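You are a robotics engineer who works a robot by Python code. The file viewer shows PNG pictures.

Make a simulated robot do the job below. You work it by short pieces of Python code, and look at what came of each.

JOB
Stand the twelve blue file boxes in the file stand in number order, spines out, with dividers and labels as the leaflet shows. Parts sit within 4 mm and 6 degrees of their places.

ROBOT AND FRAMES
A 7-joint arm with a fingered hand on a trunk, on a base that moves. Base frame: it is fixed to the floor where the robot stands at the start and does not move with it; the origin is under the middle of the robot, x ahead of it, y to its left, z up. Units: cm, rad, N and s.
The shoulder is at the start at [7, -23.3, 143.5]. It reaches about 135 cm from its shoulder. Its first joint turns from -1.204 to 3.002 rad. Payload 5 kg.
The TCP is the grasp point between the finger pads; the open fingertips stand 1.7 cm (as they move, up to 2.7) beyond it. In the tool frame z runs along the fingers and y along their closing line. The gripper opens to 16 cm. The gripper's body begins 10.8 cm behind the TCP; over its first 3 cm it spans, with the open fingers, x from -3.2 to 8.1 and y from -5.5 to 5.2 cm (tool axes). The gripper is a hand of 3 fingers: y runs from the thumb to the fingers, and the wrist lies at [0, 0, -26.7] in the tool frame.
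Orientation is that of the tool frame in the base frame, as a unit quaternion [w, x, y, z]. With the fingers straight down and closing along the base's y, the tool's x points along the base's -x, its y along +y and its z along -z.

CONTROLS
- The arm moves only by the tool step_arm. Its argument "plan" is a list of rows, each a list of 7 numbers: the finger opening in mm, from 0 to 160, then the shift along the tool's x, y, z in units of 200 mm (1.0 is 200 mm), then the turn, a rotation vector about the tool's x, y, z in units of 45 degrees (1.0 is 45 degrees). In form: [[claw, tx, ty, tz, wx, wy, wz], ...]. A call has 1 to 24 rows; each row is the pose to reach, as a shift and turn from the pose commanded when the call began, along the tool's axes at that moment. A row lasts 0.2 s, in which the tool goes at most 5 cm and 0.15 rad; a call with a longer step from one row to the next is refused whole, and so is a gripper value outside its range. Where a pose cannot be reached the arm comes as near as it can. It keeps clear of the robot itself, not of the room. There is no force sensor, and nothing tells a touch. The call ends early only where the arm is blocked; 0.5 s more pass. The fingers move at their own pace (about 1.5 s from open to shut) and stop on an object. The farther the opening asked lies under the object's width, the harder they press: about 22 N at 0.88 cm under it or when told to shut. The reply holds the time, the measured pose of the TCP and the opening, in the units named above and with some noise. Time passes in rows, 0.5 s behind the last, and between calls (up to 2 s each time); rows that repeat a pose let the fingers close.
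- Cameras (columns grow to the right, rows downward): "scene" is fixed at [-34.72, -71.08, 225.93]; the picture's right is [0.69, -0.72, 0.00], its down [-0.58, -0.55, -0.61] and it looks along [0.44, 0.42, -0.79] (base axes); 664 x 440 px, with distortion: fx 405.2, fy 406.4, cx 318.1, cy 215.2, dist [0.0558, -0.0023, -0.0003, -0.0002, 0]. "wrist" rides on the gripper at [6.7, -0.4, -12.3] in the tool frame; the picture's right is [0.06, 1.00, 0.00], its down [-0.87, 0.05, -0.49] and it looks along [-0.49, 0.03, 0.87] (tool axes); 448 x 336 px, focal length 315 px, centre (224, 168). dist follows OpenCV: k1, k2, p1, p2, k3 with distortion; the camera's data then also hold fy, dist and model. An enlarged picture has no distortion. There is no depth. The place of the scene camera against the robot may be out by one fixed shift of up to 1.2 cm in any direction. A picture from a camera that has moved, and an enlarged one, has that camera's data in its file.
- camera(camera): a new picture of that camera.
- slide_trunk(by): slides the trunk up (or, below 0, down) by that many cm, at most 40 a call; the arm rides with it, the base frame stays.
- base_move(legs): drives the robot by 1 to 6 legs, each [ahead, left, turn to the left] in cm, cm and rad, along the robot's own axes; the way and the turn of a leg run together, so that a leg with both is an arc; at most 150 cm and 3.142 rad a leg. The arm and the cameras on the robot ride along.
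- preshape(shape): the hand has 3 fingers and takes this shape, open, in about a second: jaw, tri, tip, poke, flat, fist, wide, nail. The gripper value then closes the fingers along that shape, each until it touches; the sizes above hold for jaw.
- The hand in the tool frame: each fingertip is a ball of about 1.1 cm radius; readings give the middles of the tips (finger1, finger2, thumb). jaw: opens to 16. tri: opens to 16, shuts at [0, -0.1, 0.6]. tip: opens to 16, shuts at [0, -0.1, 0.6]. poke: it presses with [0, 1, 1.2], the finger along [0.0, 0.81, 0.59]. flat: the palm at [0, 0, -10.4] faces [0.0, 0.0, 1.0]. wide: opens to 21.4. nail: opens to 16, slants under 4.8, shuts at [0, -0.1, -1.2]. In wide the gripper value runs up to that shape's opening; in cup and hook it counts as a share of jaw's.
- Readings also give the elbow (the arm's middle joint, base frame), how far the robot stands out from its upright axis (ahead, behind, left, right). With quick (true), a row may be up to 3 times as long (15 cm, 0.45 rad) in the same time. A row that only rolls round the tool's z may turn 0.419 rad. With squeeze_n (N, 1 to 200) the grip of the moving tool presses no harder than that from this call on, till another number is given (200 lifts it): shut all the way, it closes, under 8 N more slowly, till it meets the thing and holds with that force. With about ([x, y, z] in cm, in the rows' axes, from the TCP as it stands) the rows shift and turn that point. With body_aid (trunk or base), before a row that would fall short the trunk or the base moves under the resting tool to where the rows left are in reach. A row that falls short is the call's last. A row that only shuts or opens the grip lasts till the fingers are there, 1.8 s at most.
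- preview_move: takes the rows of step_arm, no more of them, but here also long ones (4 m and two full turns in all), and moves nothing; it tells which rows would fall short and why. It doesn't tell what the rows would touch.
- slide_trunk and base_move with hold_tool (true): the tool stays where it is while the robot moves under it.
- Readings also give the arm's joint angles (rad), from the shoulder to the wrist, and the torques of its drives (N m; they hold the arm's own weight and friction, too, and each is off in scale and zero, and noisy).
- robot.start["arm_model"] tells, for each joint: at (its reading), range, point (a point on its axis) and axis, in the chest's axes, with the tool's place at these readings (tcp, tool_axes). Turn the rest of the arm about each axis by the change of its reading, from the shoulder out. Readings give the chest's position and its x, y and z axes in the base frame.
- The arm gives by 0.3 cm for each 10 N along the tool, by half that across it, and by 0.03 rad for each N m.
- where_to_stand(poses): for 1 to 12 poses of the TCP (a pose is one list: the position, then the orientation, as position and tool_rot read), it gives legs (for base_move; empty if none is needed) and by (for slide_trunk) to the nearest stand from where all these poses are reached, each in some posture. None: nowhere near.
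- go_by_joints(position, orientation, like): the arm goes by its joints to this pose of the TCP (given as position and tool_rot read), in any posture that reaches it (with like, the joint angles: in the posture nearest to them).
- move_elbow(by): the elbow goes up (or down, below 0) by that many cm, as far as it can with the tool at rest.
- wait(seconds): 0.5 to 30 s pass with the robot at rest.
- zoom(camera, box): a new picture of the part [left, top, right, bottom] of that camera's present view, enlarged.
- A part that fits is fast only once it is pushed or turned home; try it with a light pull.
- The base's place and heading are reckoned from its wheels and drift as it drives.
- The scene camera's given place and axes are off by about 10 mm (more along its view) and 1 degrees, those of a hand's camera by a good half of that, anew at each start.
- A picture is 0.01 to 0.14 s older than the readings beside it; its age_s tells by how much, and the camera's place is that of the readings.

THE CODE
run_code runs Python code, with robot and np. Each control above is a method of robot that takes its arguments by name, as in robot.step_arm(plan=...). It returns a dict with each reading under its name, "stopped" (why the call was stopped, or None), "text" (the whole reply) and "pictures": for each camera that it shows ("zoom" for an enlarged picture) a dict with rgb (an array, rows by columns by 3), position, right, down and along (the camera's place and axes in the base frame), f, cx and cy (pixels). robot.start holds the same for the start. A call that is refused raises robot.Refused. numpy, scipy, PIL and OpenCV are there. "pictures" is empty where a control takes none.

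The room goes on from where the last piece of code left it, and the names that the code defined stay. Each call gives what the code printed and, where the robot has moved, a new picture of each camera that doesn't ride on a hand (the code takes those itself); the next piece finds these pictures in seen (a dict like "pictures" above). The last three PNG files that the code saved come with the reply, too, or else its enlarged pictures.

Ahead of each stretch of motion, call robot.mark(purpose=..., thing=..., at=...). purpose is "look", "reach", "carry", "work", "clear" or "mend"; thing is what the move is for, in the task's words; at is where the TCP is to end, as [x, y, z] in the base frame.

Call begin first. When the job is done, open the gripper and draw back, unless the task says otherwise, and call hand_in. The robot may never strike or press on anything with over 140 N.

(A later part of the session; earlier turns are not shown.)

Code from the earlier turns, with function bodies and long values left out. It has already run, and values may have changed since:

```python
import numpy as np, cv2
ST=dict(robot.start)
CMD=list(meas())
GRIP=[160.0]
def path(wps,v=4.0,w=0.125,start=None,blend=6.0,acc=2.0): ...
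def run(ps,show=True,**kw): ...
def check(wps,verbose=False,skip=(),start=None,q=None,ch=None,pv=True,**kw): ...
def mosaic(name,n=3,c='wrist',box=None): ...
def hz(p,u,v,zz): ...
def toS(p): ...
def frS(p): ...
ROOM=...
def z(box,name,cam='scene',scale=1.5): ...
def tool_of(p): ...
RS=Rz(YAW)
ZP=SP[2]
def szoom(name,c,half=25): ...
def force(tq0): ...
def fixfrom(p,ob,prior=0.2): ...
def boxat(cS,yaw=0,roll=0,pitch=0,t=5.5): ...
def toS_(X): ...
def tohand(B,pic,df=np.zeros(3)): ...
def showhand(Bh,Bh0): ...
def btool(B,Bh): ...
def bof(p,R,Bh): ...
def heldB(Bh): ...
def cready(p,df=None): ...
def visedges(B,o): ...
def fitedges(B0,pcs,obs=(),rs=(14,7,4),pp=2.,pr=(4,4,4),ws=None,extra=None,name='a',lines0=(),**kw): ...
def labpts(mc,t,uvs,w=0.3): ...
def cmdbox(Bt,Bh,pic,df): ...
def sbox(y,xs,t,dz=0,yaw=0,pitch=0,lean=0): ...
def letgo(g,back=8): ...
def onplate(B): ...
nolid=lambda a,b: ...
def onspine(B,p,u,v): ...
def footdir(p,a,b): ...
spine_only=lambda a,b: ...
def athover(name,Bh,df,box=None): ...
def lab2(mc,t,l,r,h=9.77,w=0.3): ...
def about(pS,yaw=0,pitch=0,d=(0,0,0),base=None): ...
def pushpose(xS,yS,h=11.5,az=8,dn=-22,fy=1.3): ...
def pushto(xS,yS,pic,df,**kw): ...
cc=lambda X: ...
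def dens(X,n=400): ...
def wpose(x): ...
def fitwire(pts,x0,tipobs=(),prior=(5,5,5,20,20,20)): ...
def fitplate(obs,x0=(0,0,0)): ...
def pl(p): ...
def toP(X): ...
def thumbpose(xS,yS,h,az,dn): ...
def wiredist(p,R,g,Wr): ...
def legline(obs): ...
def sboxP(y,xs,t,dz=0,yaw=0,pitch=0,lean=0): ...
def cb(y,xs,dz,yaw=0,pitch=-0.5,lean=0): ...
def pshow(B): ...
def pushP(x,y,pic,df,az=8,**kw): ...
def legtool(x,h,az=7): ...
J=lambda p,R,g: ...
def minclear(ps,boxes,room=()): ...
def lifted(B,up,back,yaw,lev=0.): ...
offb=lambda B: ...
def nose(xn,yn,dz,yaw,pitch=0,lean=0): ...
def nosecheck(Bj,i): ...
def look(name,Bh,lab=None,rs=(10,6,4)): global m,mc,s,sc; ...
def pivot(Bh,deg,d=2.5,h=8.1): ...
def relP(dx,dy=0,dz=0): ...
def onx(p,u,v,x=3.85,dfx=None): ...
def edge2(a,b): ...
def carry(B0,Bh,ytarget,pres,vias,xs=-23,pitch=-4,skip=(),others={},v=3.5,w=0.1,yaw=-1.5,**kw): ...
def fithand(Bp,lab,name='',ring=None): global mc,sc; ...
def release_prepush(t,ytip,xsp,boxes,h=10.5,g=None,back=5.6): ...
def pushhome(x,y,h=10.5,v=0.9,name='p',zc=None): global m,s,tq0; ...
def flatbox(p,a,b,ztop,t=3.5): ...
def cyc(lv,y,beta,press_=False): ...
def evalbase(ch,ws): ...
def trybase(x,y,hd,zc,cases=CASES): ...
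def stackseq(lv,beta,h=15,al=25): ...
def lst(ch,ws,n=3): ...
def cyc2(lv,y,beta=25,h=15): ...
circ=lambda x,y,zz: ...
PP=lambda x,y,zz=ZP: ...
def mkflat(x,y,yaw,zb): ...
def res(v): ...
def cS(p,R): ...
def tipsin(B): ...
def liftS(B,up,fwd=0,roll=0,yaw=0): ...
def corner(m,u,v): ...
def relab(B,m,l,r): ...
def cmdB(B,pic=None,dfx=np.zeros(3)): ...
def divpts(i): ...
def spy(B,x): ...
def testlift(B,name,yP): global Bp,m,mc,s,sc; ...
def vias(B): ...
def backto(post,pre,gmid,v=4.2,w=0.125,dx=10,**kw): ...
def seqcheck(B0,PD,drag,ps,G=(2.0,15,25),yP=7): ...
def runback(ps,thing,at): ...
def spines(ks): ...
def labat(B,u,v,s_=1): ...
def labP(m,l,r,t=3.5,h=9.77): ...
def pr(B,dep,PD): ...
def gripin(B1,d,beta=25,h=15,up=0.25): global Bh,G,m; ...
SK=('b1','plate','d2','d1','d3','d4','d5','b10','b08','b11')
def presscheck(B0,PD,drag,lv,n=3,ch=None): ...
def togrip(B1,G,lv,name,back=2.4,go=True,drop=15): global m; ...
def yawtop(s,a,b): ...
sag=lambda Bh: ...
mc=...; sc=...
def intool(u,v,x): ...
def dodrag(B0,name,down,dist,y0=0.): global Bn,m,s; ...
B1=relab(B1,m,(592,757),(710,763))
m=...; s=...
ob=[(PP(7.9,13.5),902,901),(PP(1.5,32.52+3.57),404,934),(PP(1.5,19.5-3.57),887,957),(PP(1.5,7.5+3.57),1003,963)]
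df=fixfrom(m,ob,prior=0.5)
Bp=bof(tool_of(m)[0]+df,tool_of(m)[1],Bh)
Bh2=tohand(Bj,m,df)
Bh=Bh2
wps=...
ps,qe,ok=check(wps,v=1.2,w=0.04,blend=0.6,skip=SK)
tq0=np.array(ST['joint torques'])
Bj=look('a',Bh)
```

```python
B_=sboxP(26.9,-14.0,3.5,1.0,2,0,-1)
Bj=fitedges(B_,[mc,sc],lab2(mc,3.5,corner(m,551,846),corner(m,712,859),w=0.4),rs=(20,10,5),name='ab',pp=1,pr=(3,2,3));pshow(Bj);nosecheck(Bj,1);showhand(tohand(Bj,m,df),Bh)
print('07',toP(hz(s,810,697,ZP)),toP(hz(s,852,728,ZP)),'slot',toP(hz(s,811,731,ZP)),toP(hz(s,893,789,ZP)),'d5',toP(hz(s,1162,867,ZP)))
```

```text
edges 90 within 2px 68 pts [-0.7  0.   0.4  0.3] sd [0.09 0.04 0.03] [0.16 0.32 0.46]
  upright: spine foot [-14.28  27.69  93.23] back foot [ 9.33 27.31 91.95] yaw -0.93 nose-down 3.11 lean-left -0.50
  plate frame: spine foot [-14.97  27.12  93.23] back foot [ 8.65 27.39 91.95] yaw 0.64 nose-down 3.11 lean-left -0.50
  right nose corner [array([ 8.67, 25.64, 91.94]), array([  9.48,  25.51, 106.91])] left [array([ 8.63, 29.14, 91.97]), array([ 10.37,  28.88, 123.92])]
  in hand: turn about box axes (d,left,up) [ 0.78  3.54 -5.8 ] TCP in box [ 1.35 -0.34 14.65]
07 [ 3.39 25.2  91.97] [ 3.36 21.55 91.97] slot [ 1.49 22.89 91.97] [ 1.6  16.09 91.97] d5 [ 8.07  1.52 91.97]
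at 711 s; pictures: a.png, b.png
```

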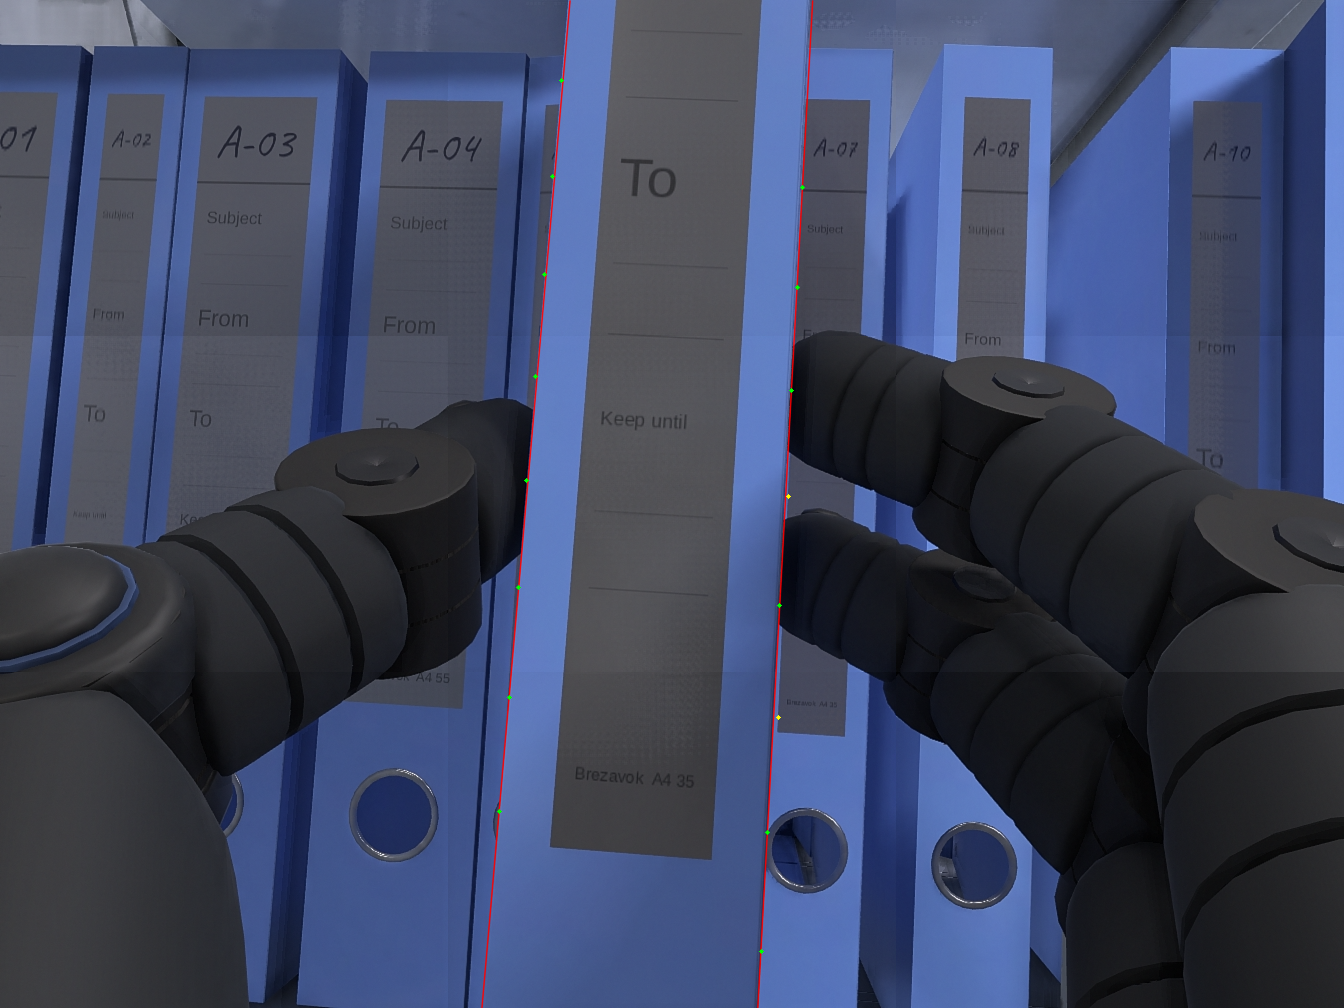

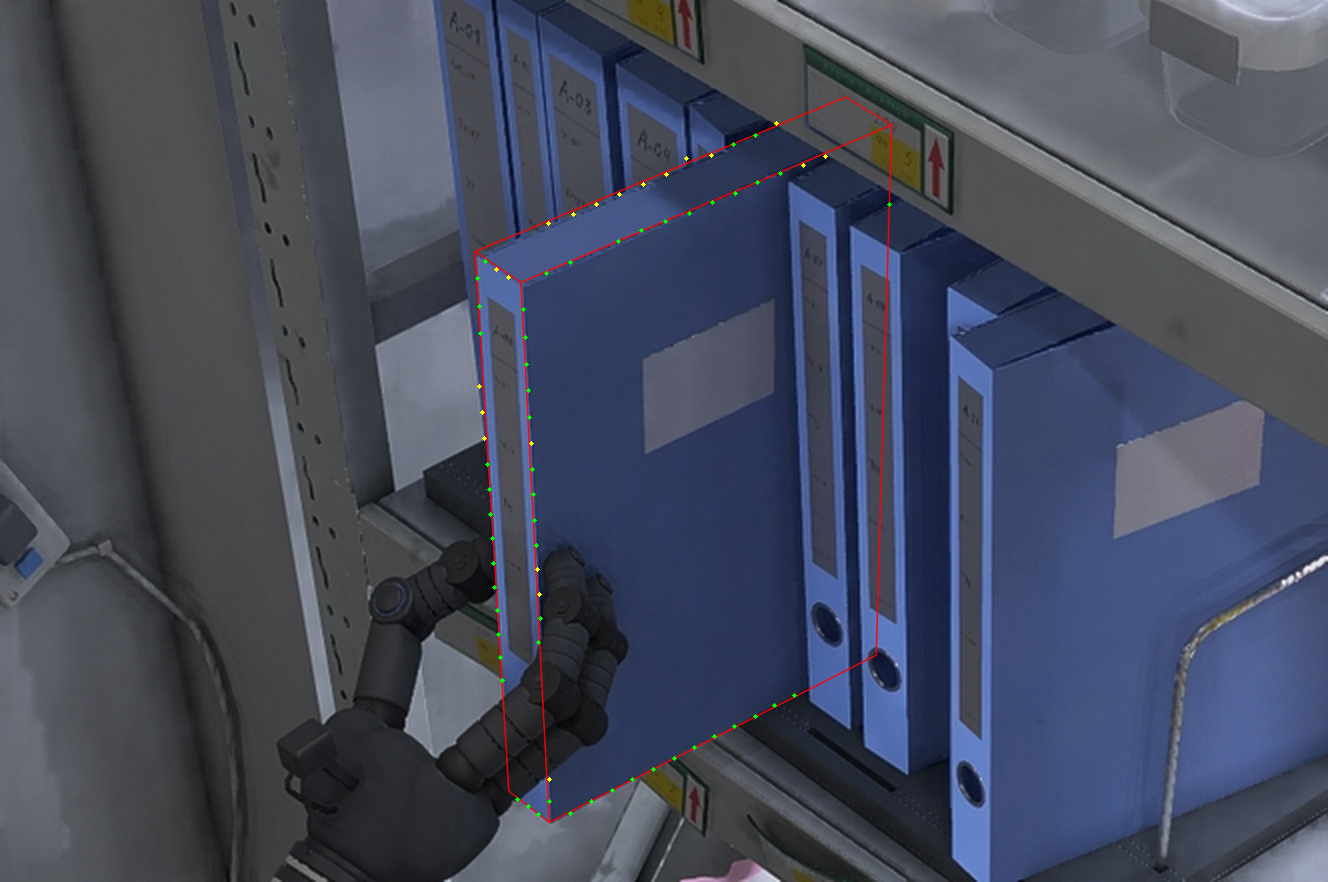

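```python
Bh=pivot(Bh,2.5,1.5,15);Bh=(Bh[0]-Bh[1][:,0]*0.2,Bh[1],3.5)
tq0=np.array(ST['joint torques'])
ps,qe,ok=check([cb(27.5,-11.5,0.8,4.2,0)+(0,),cb(27.75,-4.0,0.5,3.8,0)+(0,)],v=1.0,w=0.03,blend=1,skip=SK)
if ok:
    run(ps);print(force(tq0),ST['fingertips'])
    m,s,Bp=athover('a',Bh,df);mc=cready(m,df);sc=cready(s)
    Bj=fitedges(sboxP(27.8,-4.1,3.5,0.5,0,0.5),[mc,sc],rs=(20,10,5),name='',pp=1,pr=(3,2,3));pshow(Bj);nosecheck(Bj,1);showhand(tohand(Bj,m,df),Bh)
```

```text
rows 13 min self 12.4 margin 0.79 err 0.000 clr 10 mid 14 qend [0.73 0.41 0.13 1.08 0.44 0.26 1.65]
every row is in reach
t 714.1 pos [ 79.82  51.08 107.  ] err [-0.04 -0.18  0.  ] [-0.42 -0.14  0.39] open 3.19 elbow [10.06, 37.19, 78.75] q [0.71 0.41 0.14 1.12 0.43 0.24 1.64]
[4.1  1.88 5.87] [[1.48, 2.23, 0.5], [-1.49, 2.26, 0.48], [-0.01, -2.88, 0.49]]
  upright: spine foot [-3.32 28.09 92.58] back foot [20.31 29.18 92.74] yaw 2.65 nose-down -0.40 lean-left 0.06
edges 69 within 2px 56 pts [] sd [0.14 0.05 0.11] [0.16 0.39 0.35]
  upright: spine foot [-3.72 28.02 92.08] back foot [19.91 28.99 91.7 ] yaw 2.35 nose-down 0.92 lean-left -0.02
  plate frame: spine foot [-4.42 27.74 92.08] back foot [19.17 29.35 91.7 ] yaw 3.92 nose-down 0.92 lean-left -0.02
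  right nose corner [array([19.29, 27.61, 91.7 ]), array([ 19.53,  27.62, 106.69])] left [array([19.05, 31.1 , 91.7 ]), array([ 19.56,  31.12, 123.69])]
  in hand: turn about box axes (d,left,up) [ 0.09  1.32 -0.3 ] TCP in box [ 1.41 -0.12 15.2 ]
at 714 s; pictures: scene, a.png, zA.png
```

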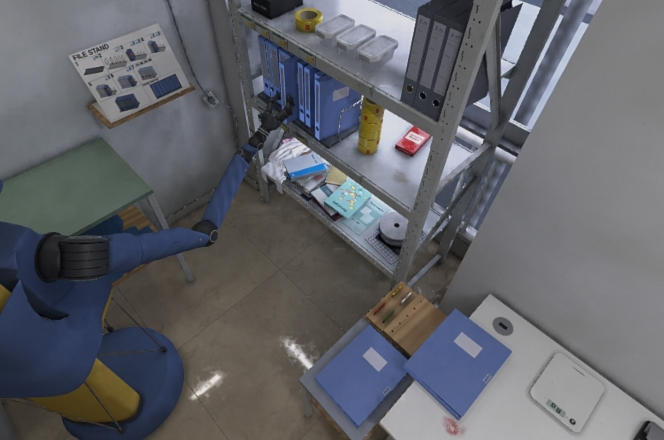

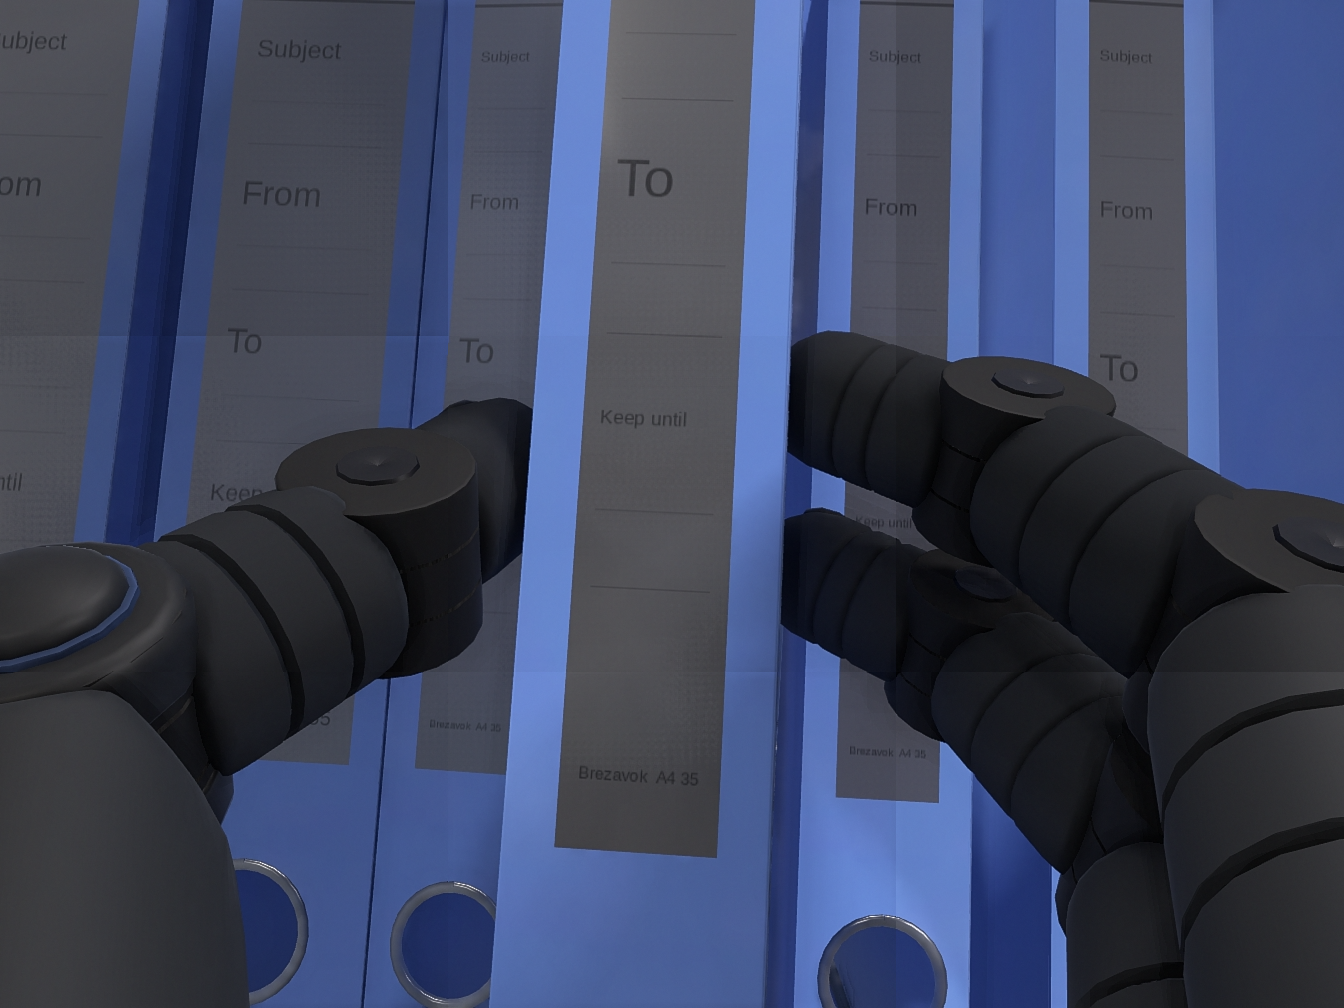

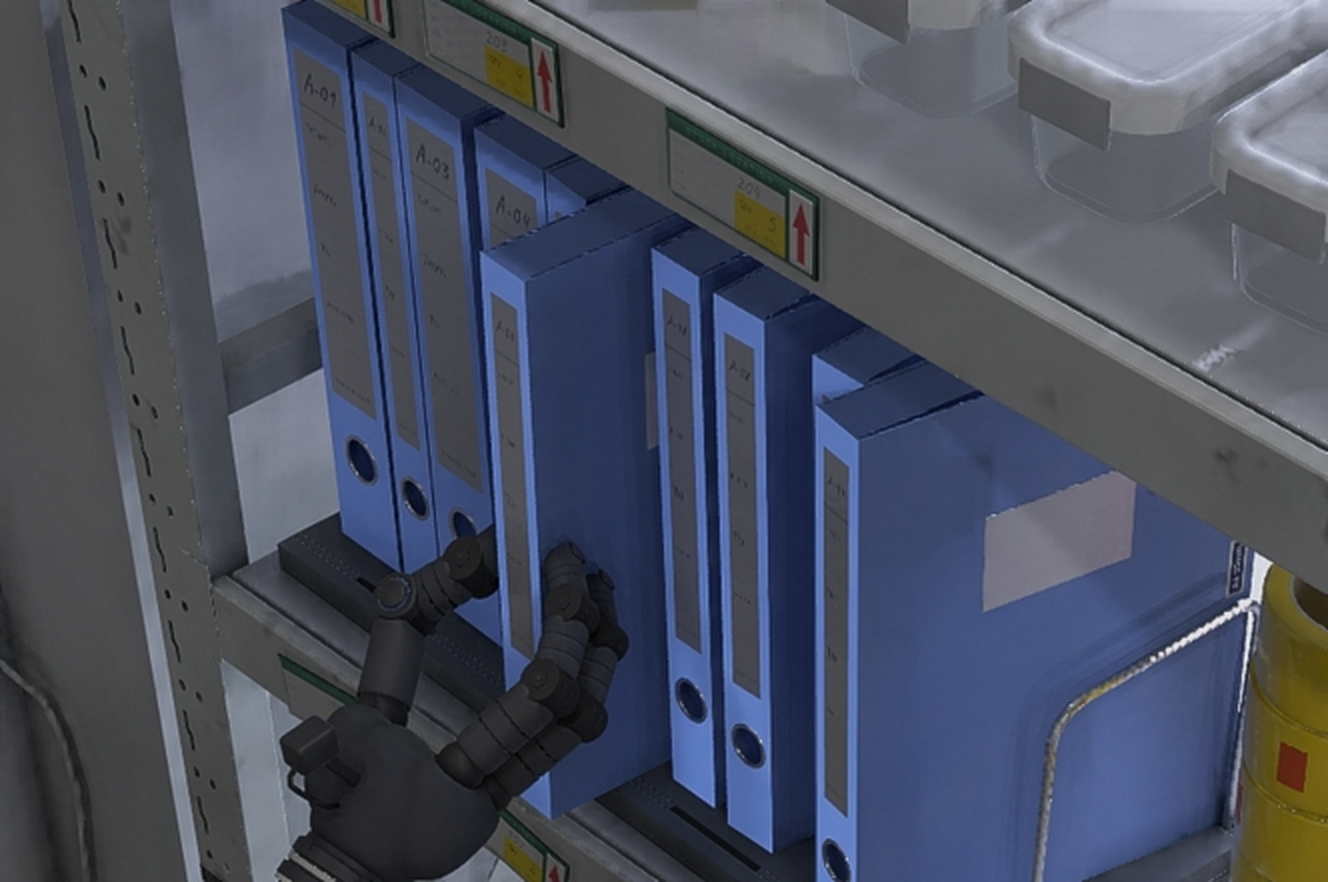

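```python
import inspect
print(Bh, df, toS(df) if 0 else RS.T@df, GRIP, ST['opening'])
m=mosaic('a');s=szoom('zA',frS([5,26,ZP+14]),45)
```

```text
(array([-11.18,  -0.19,  -9.57]), array([[-0.58,  0.  ,  0.82],
       [-0.  , -1.  , -0.  ],
       [ 0.82, -0.  ,  0.58]]), 3.5) [-0.1  -0.27  0.21] [-0.08 -0.28  0.21] [0.0] 3.19
at 714 s; pictures: a.png, zA.png
```

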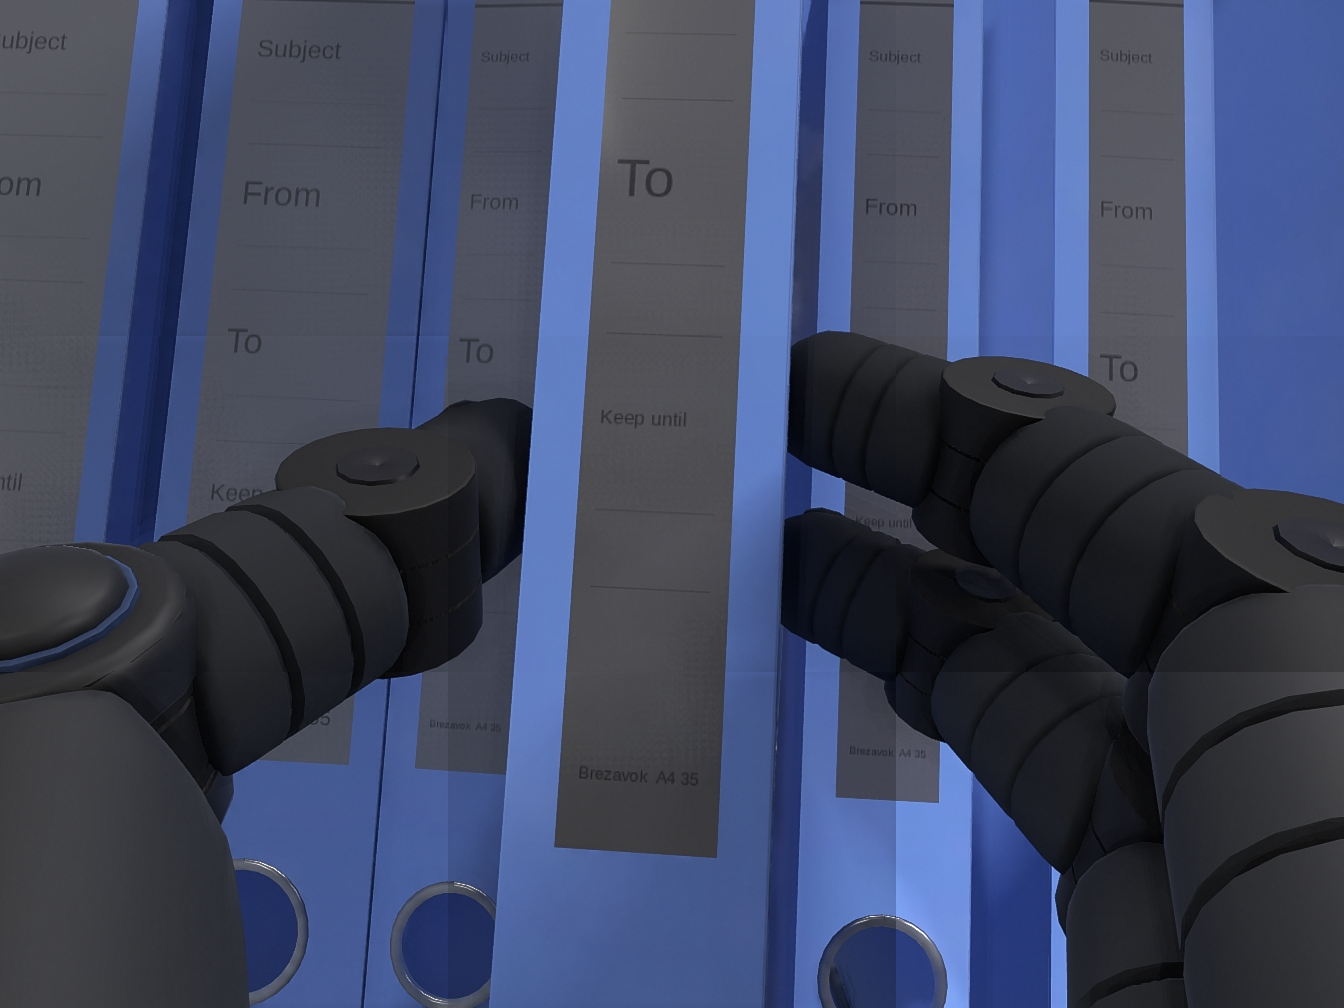

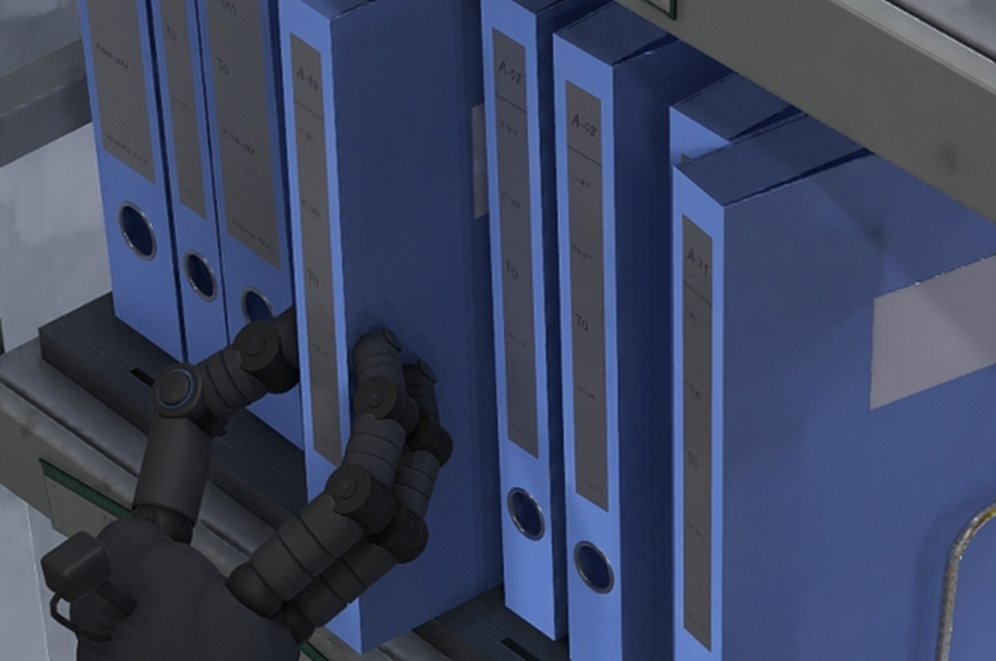

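```python
tq0=np.array(ST['joint torques'])
w=cb(27.75,-0.5,0.45,3.8,0)
ps,qe,ok=check([w+(0,)],v=0.7,skip=SK)
robot.mark(purpose='carry',thing='file box A-06',at=list(map(float,w[0])))
if ok:
    run(ps);print(force(tq0),ST['opening'])
    m=mosaic('a');s=szoom('zA',frS([5,26,ZP+14]),45)
    pT,RT_=tool_of(m);print([toP(pT+df+RT_@np.array(t)) for t in ST['fingertips']])
```

```text
rows 8 min self 13.6 margin 0.81 err 0.000 clr 7 mid 14 qend [0.81 0.42 0.14 0.94 0.42 0.32 1.66]
every row is in reach
t 716.1 pos [ 83.55  50.67 107.03] err [ 0.11 -0.09  0.2 ] [-0.04 -0.03  0.18] open 3.17 elbow [12.66, 38.55, 81.84] q [0.79 0.42 0.13 0.98 0.42 0.3  1.66]
[-0.26 -0.88  1.11] 3.17
[array([  0.74,  25.51, 108.64]), array([  2.44,  25.39, 106.25]), array([  1.26,  30.67, 107.45])]
at 716 s; pictures: scene, a.png, zA.png
```

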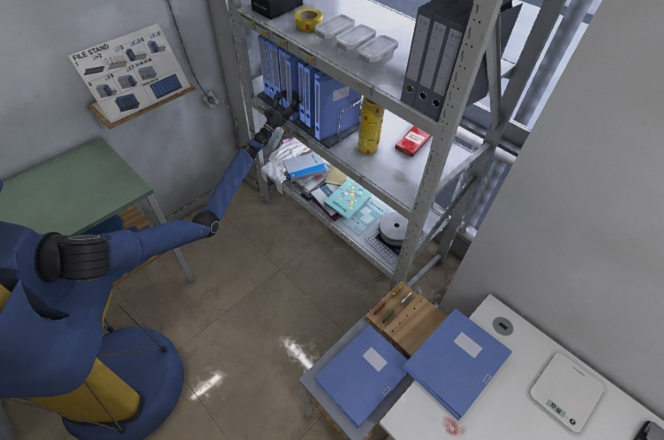

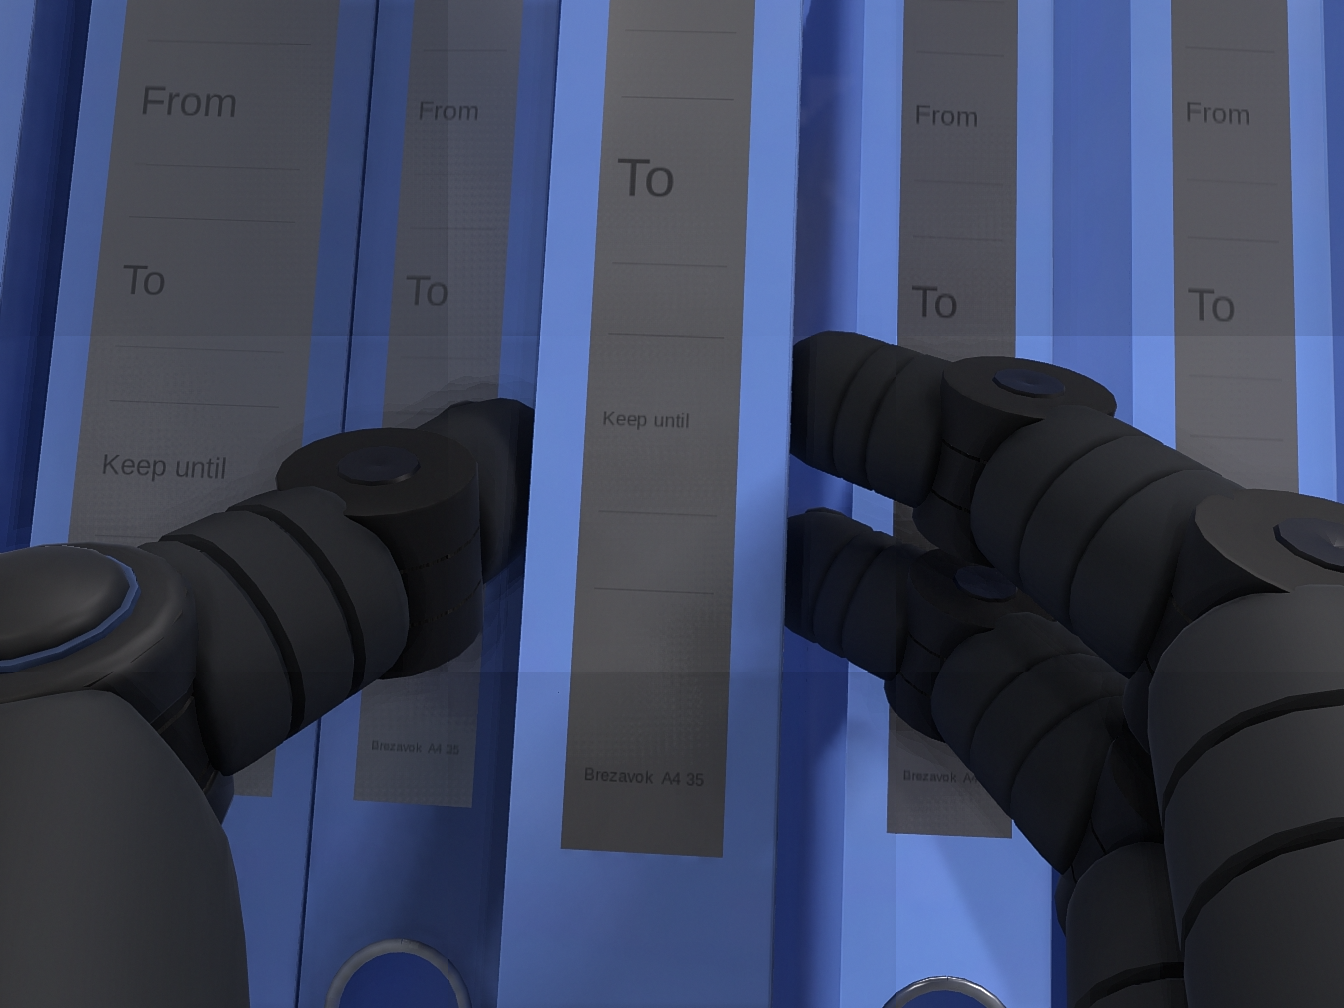

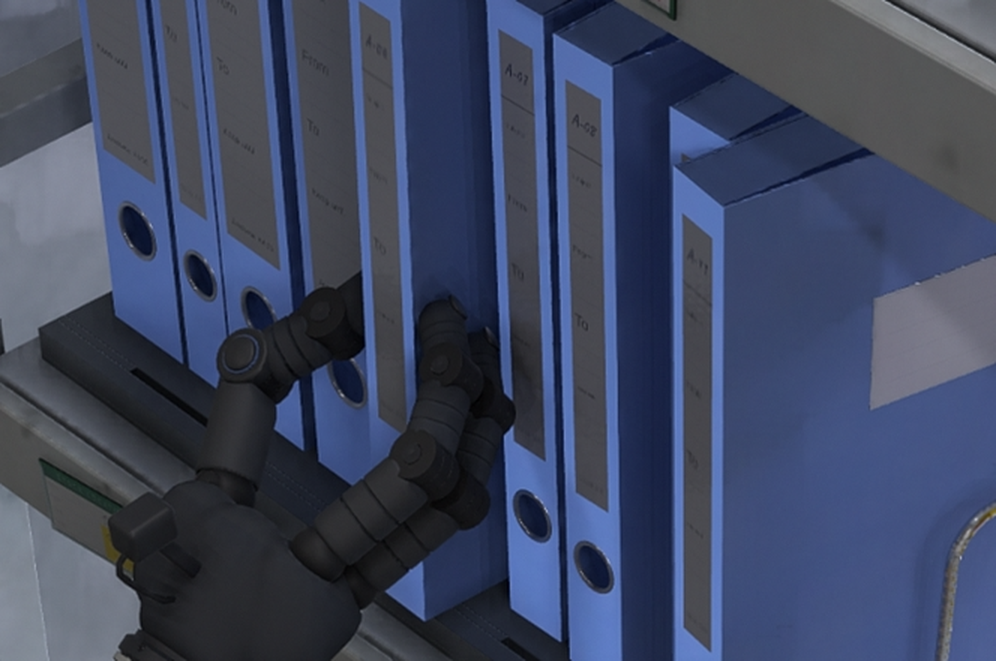

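```python
print('A06',labP(m,(561,848),(723,857)))
print('A05',labP(m,(354,800),(472,807)))
print('A07',labP(m,(887,832),(1011,838)))
mc=cready(m,df);sc=cready(s)
s2=z([250,50,370,150],'zB',scale=2)
Bp=bof(tool_of(m)[0]+df,tool_of(m)[1],Bh);pshow(Bp)
Bj=fitedges(Bp,[mc,sc,cready(s2)],lab2(mc,3.5,corner(m,561,848),corner(m,723,857),w=0.5),rs=(8,5,3),name='',pp=1,pr=(2,2,3));pshow(Bj)
```

```text
A06 (array([-0.08, 28.12,  0.5 ]), array([ 0.5,  0.3, -0.5,  0. ,  3.3]))
A05 (array([ 4.39, 32.47, -0.02]), array([-0.1,  1.4,  0.1, -1.4, -0.1]))
A07 (array([ 3.86, 22.99,  0.04]), array([ 0.1, -0.4, -0.1,  0.4,  0.2]))
  plate frame: spine foot [-0.38 27.96 92.5 ] back foot [23.22 29.55 92.42] yaw 3.85 nose-down 0.20 lean-left -0.29
edges 76 within 2px 70 pts [-0.3 -0.4  0.2  0.4] sd [0.1  0.07 0.02] [0.39 0.34 0.39]
  upright: spine foot [ 0.38 28.45 92.52] back foot [24.03 28.5  92.31] yaw 0.12 nose-down 0.51 lean-left -1.01
  plate frame: spine foot [-0.33 28.28 92.52] back foot [23.31 28.98 92.31] yaw 1.69 nose-down 0.51 lean-left -1.01
at 716 s; pictures: zB.png
```

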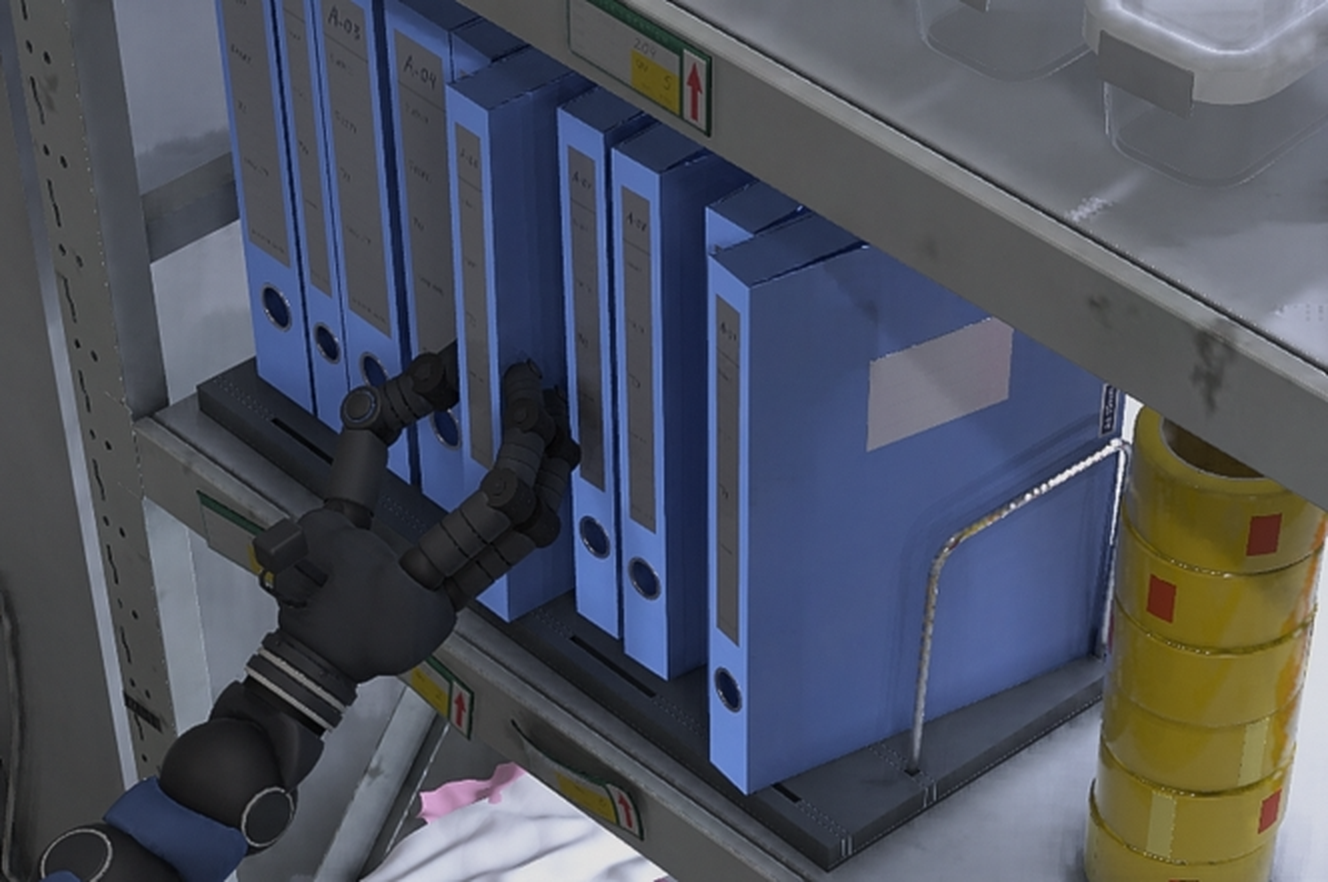

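```python
robot.mark(purpose='carry',thing='file box A-06',at=list(map(float,CMD[0])))
p,R=relP(0,0,-0.4);run([(p,R,0.)],show=False)
run([(p,R,41.)],show=False)
p2,R=relP(-1.05,0,0);run(path([(p2,R,41.)],v=0.6),show=False)
run([(p2,R,0.)],show=False);print(ST['opening'])
tq0=np.array(ST['joint torques'])
m=mosaic('a');pT,RT_=tool_of(m);print([toP(pT+df+RT_@np.array(t)) for t in ST['fingertips']])
```

```text
3.23
[array([ -0.3 ,  25.17, 108.13]), array([  1.43,  25.18, 105.69]), array([  0.1 ,  30.41, 106.88])]
at 720 s; pictures: scene, a.png
```

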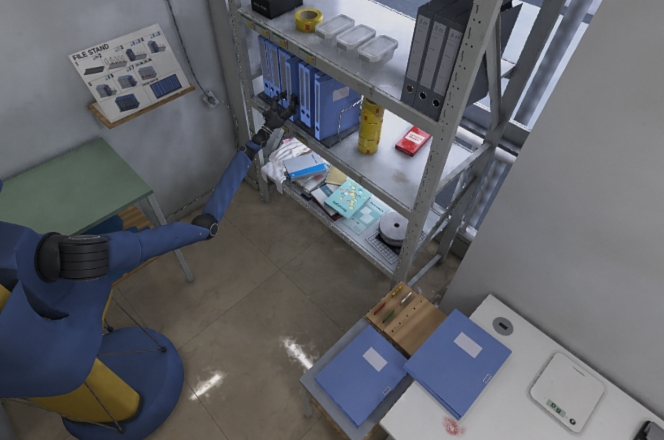

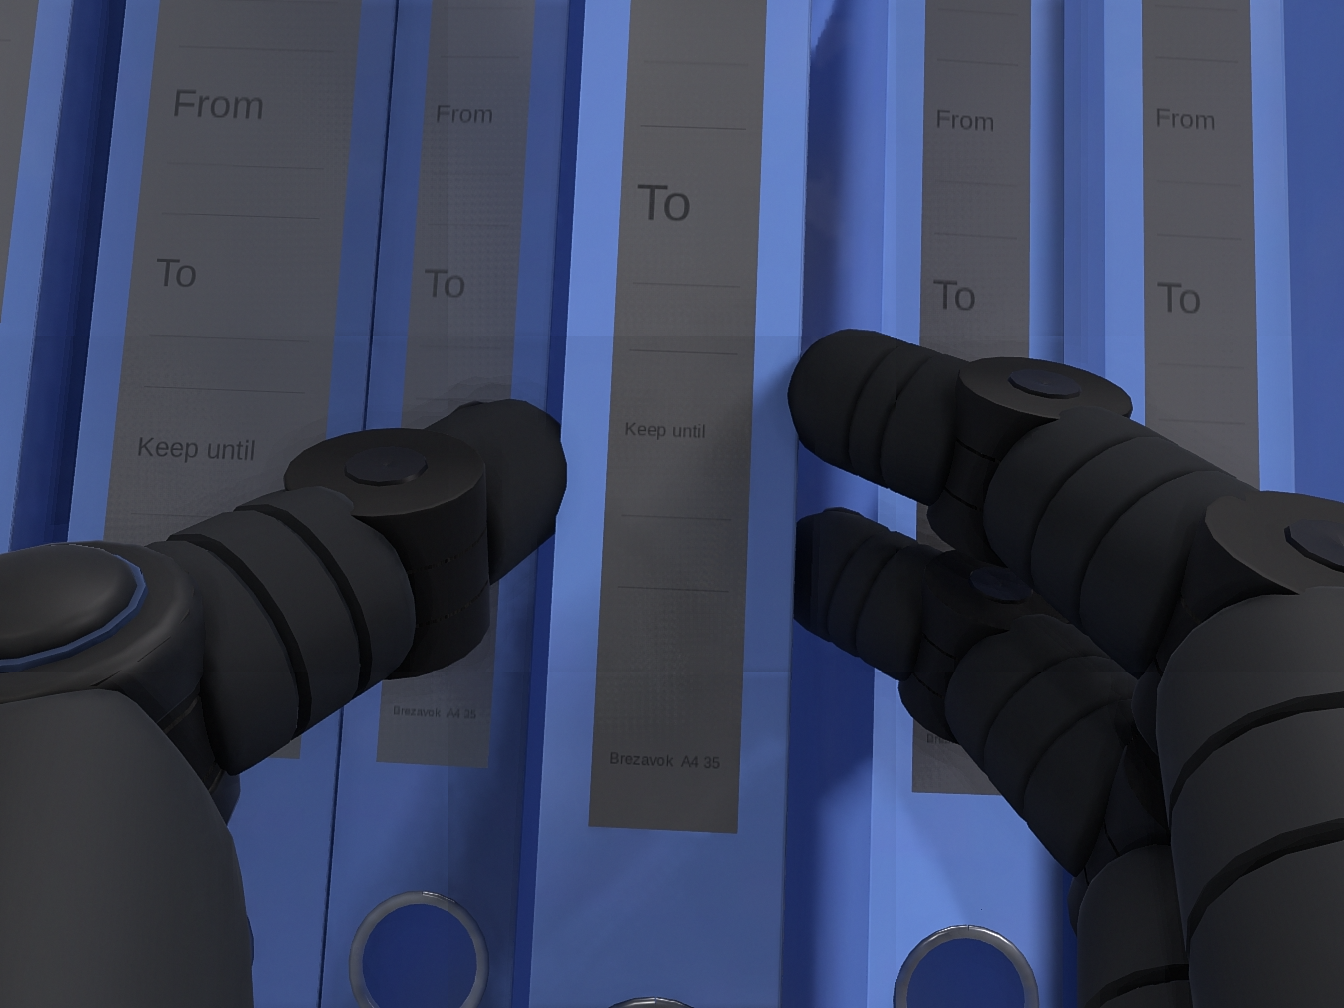

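```python
print('A06',labP(m,(589,826),(737,833)))
p,R=relP(1.1,0,0);robot.mark(purpose='carry',thing='file box A-06',at=list(map(float,p)))
run(path([(p,R,0.)],v=0.5),show=False);print(force(tq0),ST['opening'])
m=mosaic('a');pT,RT_=tool_of(m);print([toP(pT+df+RT_@np.array(t)) for t in ST['fingertips']]);s=szoom('zA',frS([5,26,ZP+14]),45)
```

```text
A06 (array([-0.13, 27.81,  0.01]), array([ 0. ,  0.1, -0. , -0.1,  0.1]))
[ 3.38  2.1  -1.16] 3.18
[array([  0.66,  25.24, 108.26]), array([  2.39,  25.25, 105.82]), array([  1.08,  30.4 , 106.95])]
at 721 s; pictures: scene, a.png, zA.png
```

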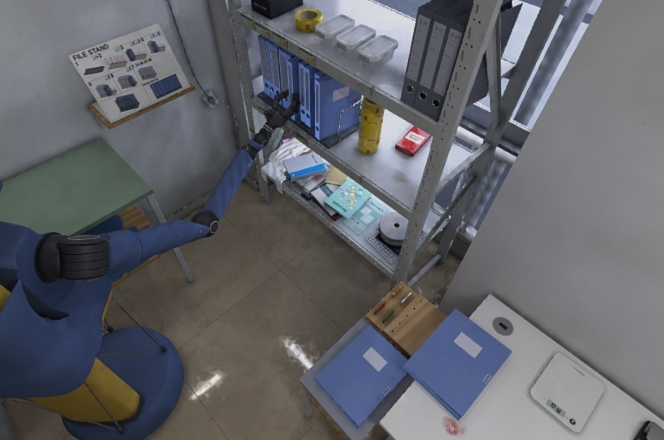

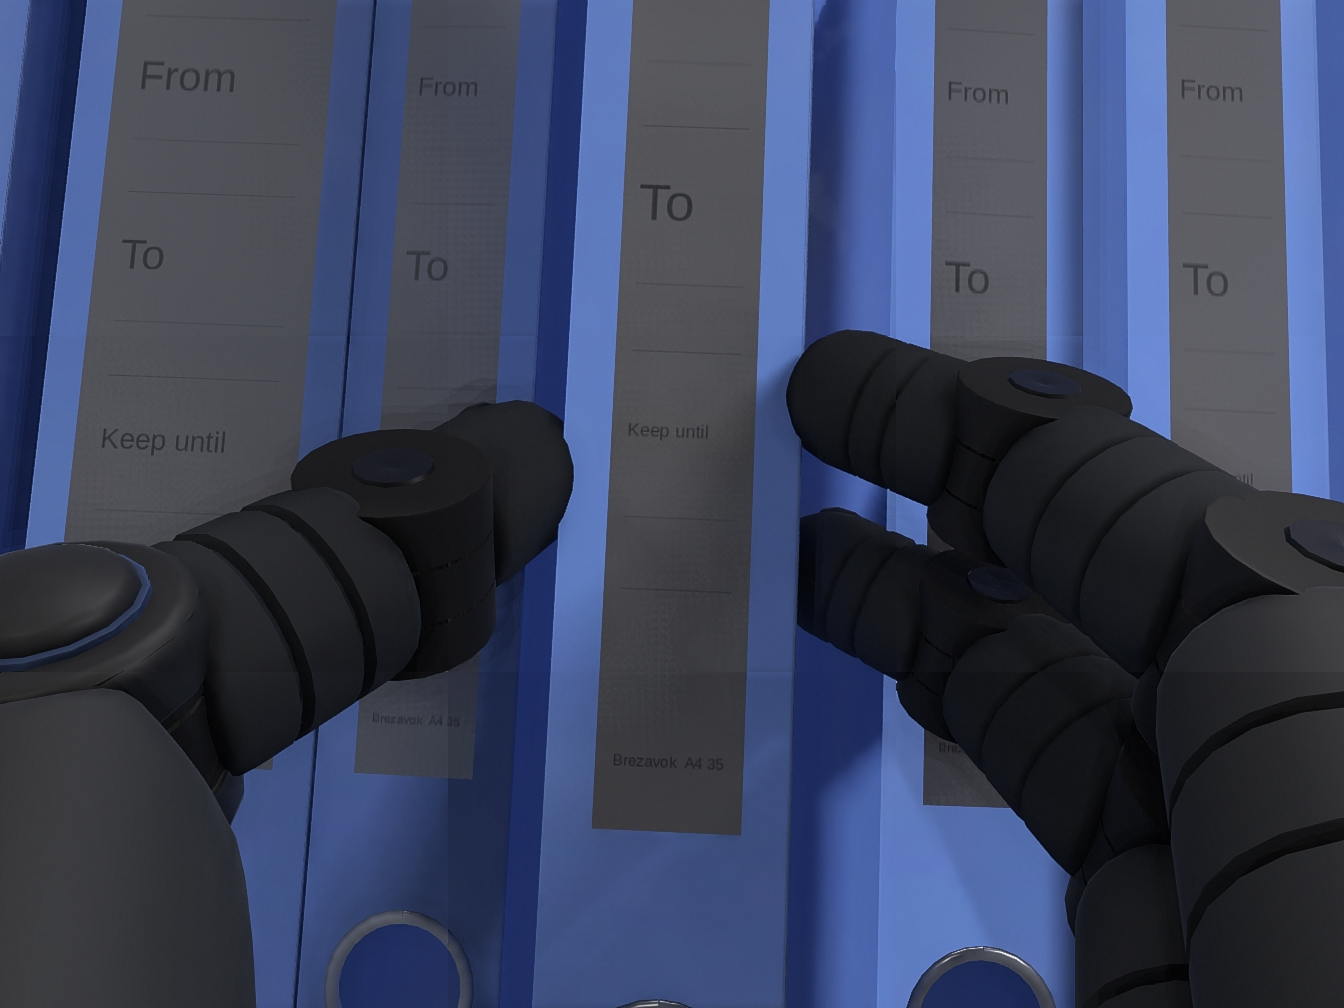

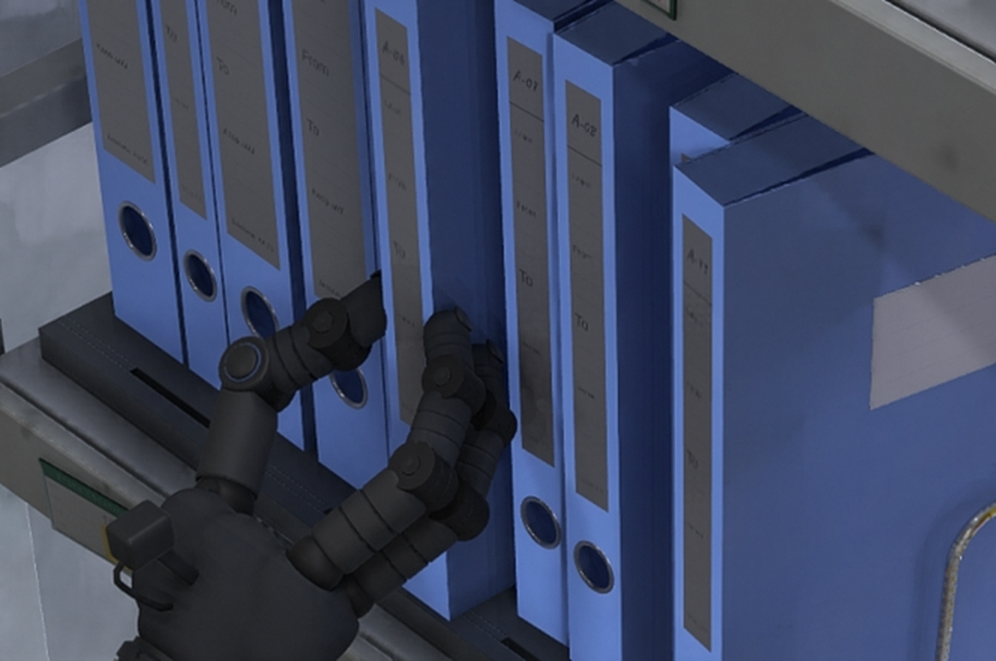

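```python
print('A06',labP(m,(593,828),(741,835)),'A05',labP(m,(355,773),(473,779)))
BX=[sboxP(36.5,3.8,5.5),sboxP(32.1,3.8,3.5),sboxP(27.8,0.8,3.5),sboxP(22.7,3.3,3.5),sboxP(18.2,3.1,3.5),sboxP(11.1,3.3,3.5),sboxP(7.9,0.35,3.5,yaw=-5)]
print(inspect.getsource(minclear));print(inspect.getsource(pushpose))
g=42
ps,qe,ok=check([relP(-5.0,0,0.5)+(g,),pushP(0.8-1.6,27.8,m,df,h=10.5)+(4,)],v=1.5,w=0.07,blend=0.5,skip=SK)
c=minclear([(p+df,R,g_) for p,R,g_ in ps[2:]],BX,('mid','plate'))
```

```text
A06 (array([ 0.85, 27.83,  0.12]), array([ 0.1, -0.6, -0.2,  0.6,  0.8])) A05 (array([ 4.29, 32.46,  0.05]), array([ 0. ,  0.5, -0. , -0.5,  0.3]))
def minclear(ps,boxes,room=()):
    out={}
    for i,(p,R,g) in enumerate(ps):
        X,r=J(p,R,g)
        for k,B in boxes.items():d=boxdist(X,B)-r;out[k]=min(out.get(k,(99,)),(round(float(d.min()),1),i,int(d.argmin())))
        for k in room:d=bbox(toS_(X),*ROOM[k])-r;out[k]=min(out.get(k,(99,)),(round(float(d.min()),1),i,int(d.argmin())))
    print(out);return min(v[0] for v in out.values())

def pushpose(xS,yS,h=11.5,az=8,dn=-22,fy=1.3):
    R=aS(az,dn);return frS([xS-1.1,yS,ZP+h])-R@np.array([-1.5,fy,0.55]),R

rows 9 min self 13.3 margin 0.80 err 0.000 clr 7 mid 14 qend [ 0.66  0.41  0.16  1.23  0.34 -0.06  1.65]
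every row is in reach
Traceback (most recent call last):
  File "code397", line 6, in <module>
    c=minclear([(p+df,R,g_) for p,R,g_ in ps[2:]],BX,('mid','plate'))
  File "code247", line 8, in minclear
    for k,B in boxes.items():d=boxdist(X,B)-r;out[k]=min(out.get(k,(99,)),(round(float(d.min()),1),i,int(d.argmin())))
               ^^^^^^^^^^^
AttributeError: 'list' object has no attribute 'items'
at 721 s; pictures: scene
```

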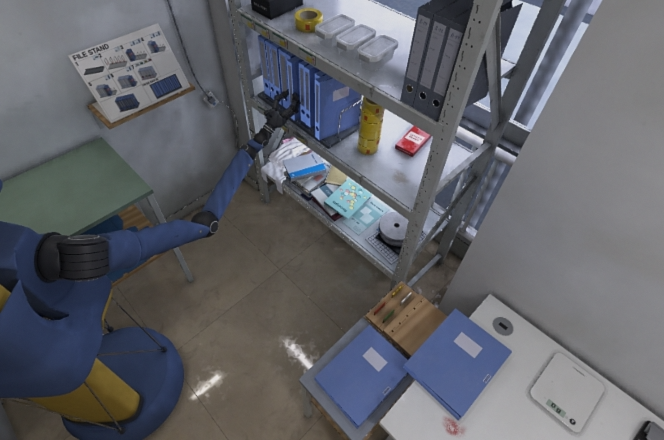

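```python
BX={4:sboxP(36.5,3.8,5.5),5:sboxP(32.1,3.8,3.5),6:sboxP(27.8,0.8,3.5),7:sboxP(22.7,3.3,3.5),8:sboxP(18.2,3.1,3.5),10:sboxP(11.1,3.3,3.5),11:sboxP(7.9,0.35,3.5,yaw=-5)}
ps,ok=release_prepush(3.5,27.8,0.8,BX,h=10.5,g=41,back=4.6)
print(ok)
c=minclear([(p+df,R,g_) for p,R,g_ in ps[2:]],BX,('mid','plate'))
if c>0.25:
    run(ps);m=mosaic('a');s=szoom('zA',frS([5,26,ZP+14]),45)
    pT,RT_=tool_of(m);print([toP(pT+df+RT_@np.array(t)) for t in ST['fingertips']])
```

```text
rows 9 min self 13.3 margin 0.80 err 0.000 clr 12 b08 14 qend [ 0.66  0.41  0.16  1.24  0.34 -0.06  1.65]
every row is in reach
{4: (3.7, 0, 16), 5: (2.8, 0, 16), 6: (0.2, 0, 8), 7: (1.0, 0, 8), 8: (3.2, 0, 10), 10: (9.4, 0, 10), 11: (11.1, 0, 12), 'mid': (6.0, 0, 32), 'plate': (7.2, 0, 32)}
False
{4: (4.9, 0, 16), 5: (4.2, 0, 16), 6: (0.5, 0, 8), 7: (2.4, 0, 8), 8: (4.4, 0, 10), 10: (10.0, 0, 10), 11: (11.6, 0, 12), 'mid': (7.2, 0, 32), 'plate': (8.6, 0, 32)}
t 724.9 pos [ 79.35  52.15 103.57] err [-0.15 -0.19  0.21] [-0.04 -0.19  0.09] open 0.66 elbow [8.57, 35.05, 76.6] q [ 0.65  0.42  0.15  1.26  0.36 -0.07  1.66]
[array([ -2.85,  27.42, 105.4 ]), array([ -1.69,  27.57, 102.67]), array([ -2.89,  30.17, 104.01])]
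at 725 s; pictures: scene, a.png, zA.png
```

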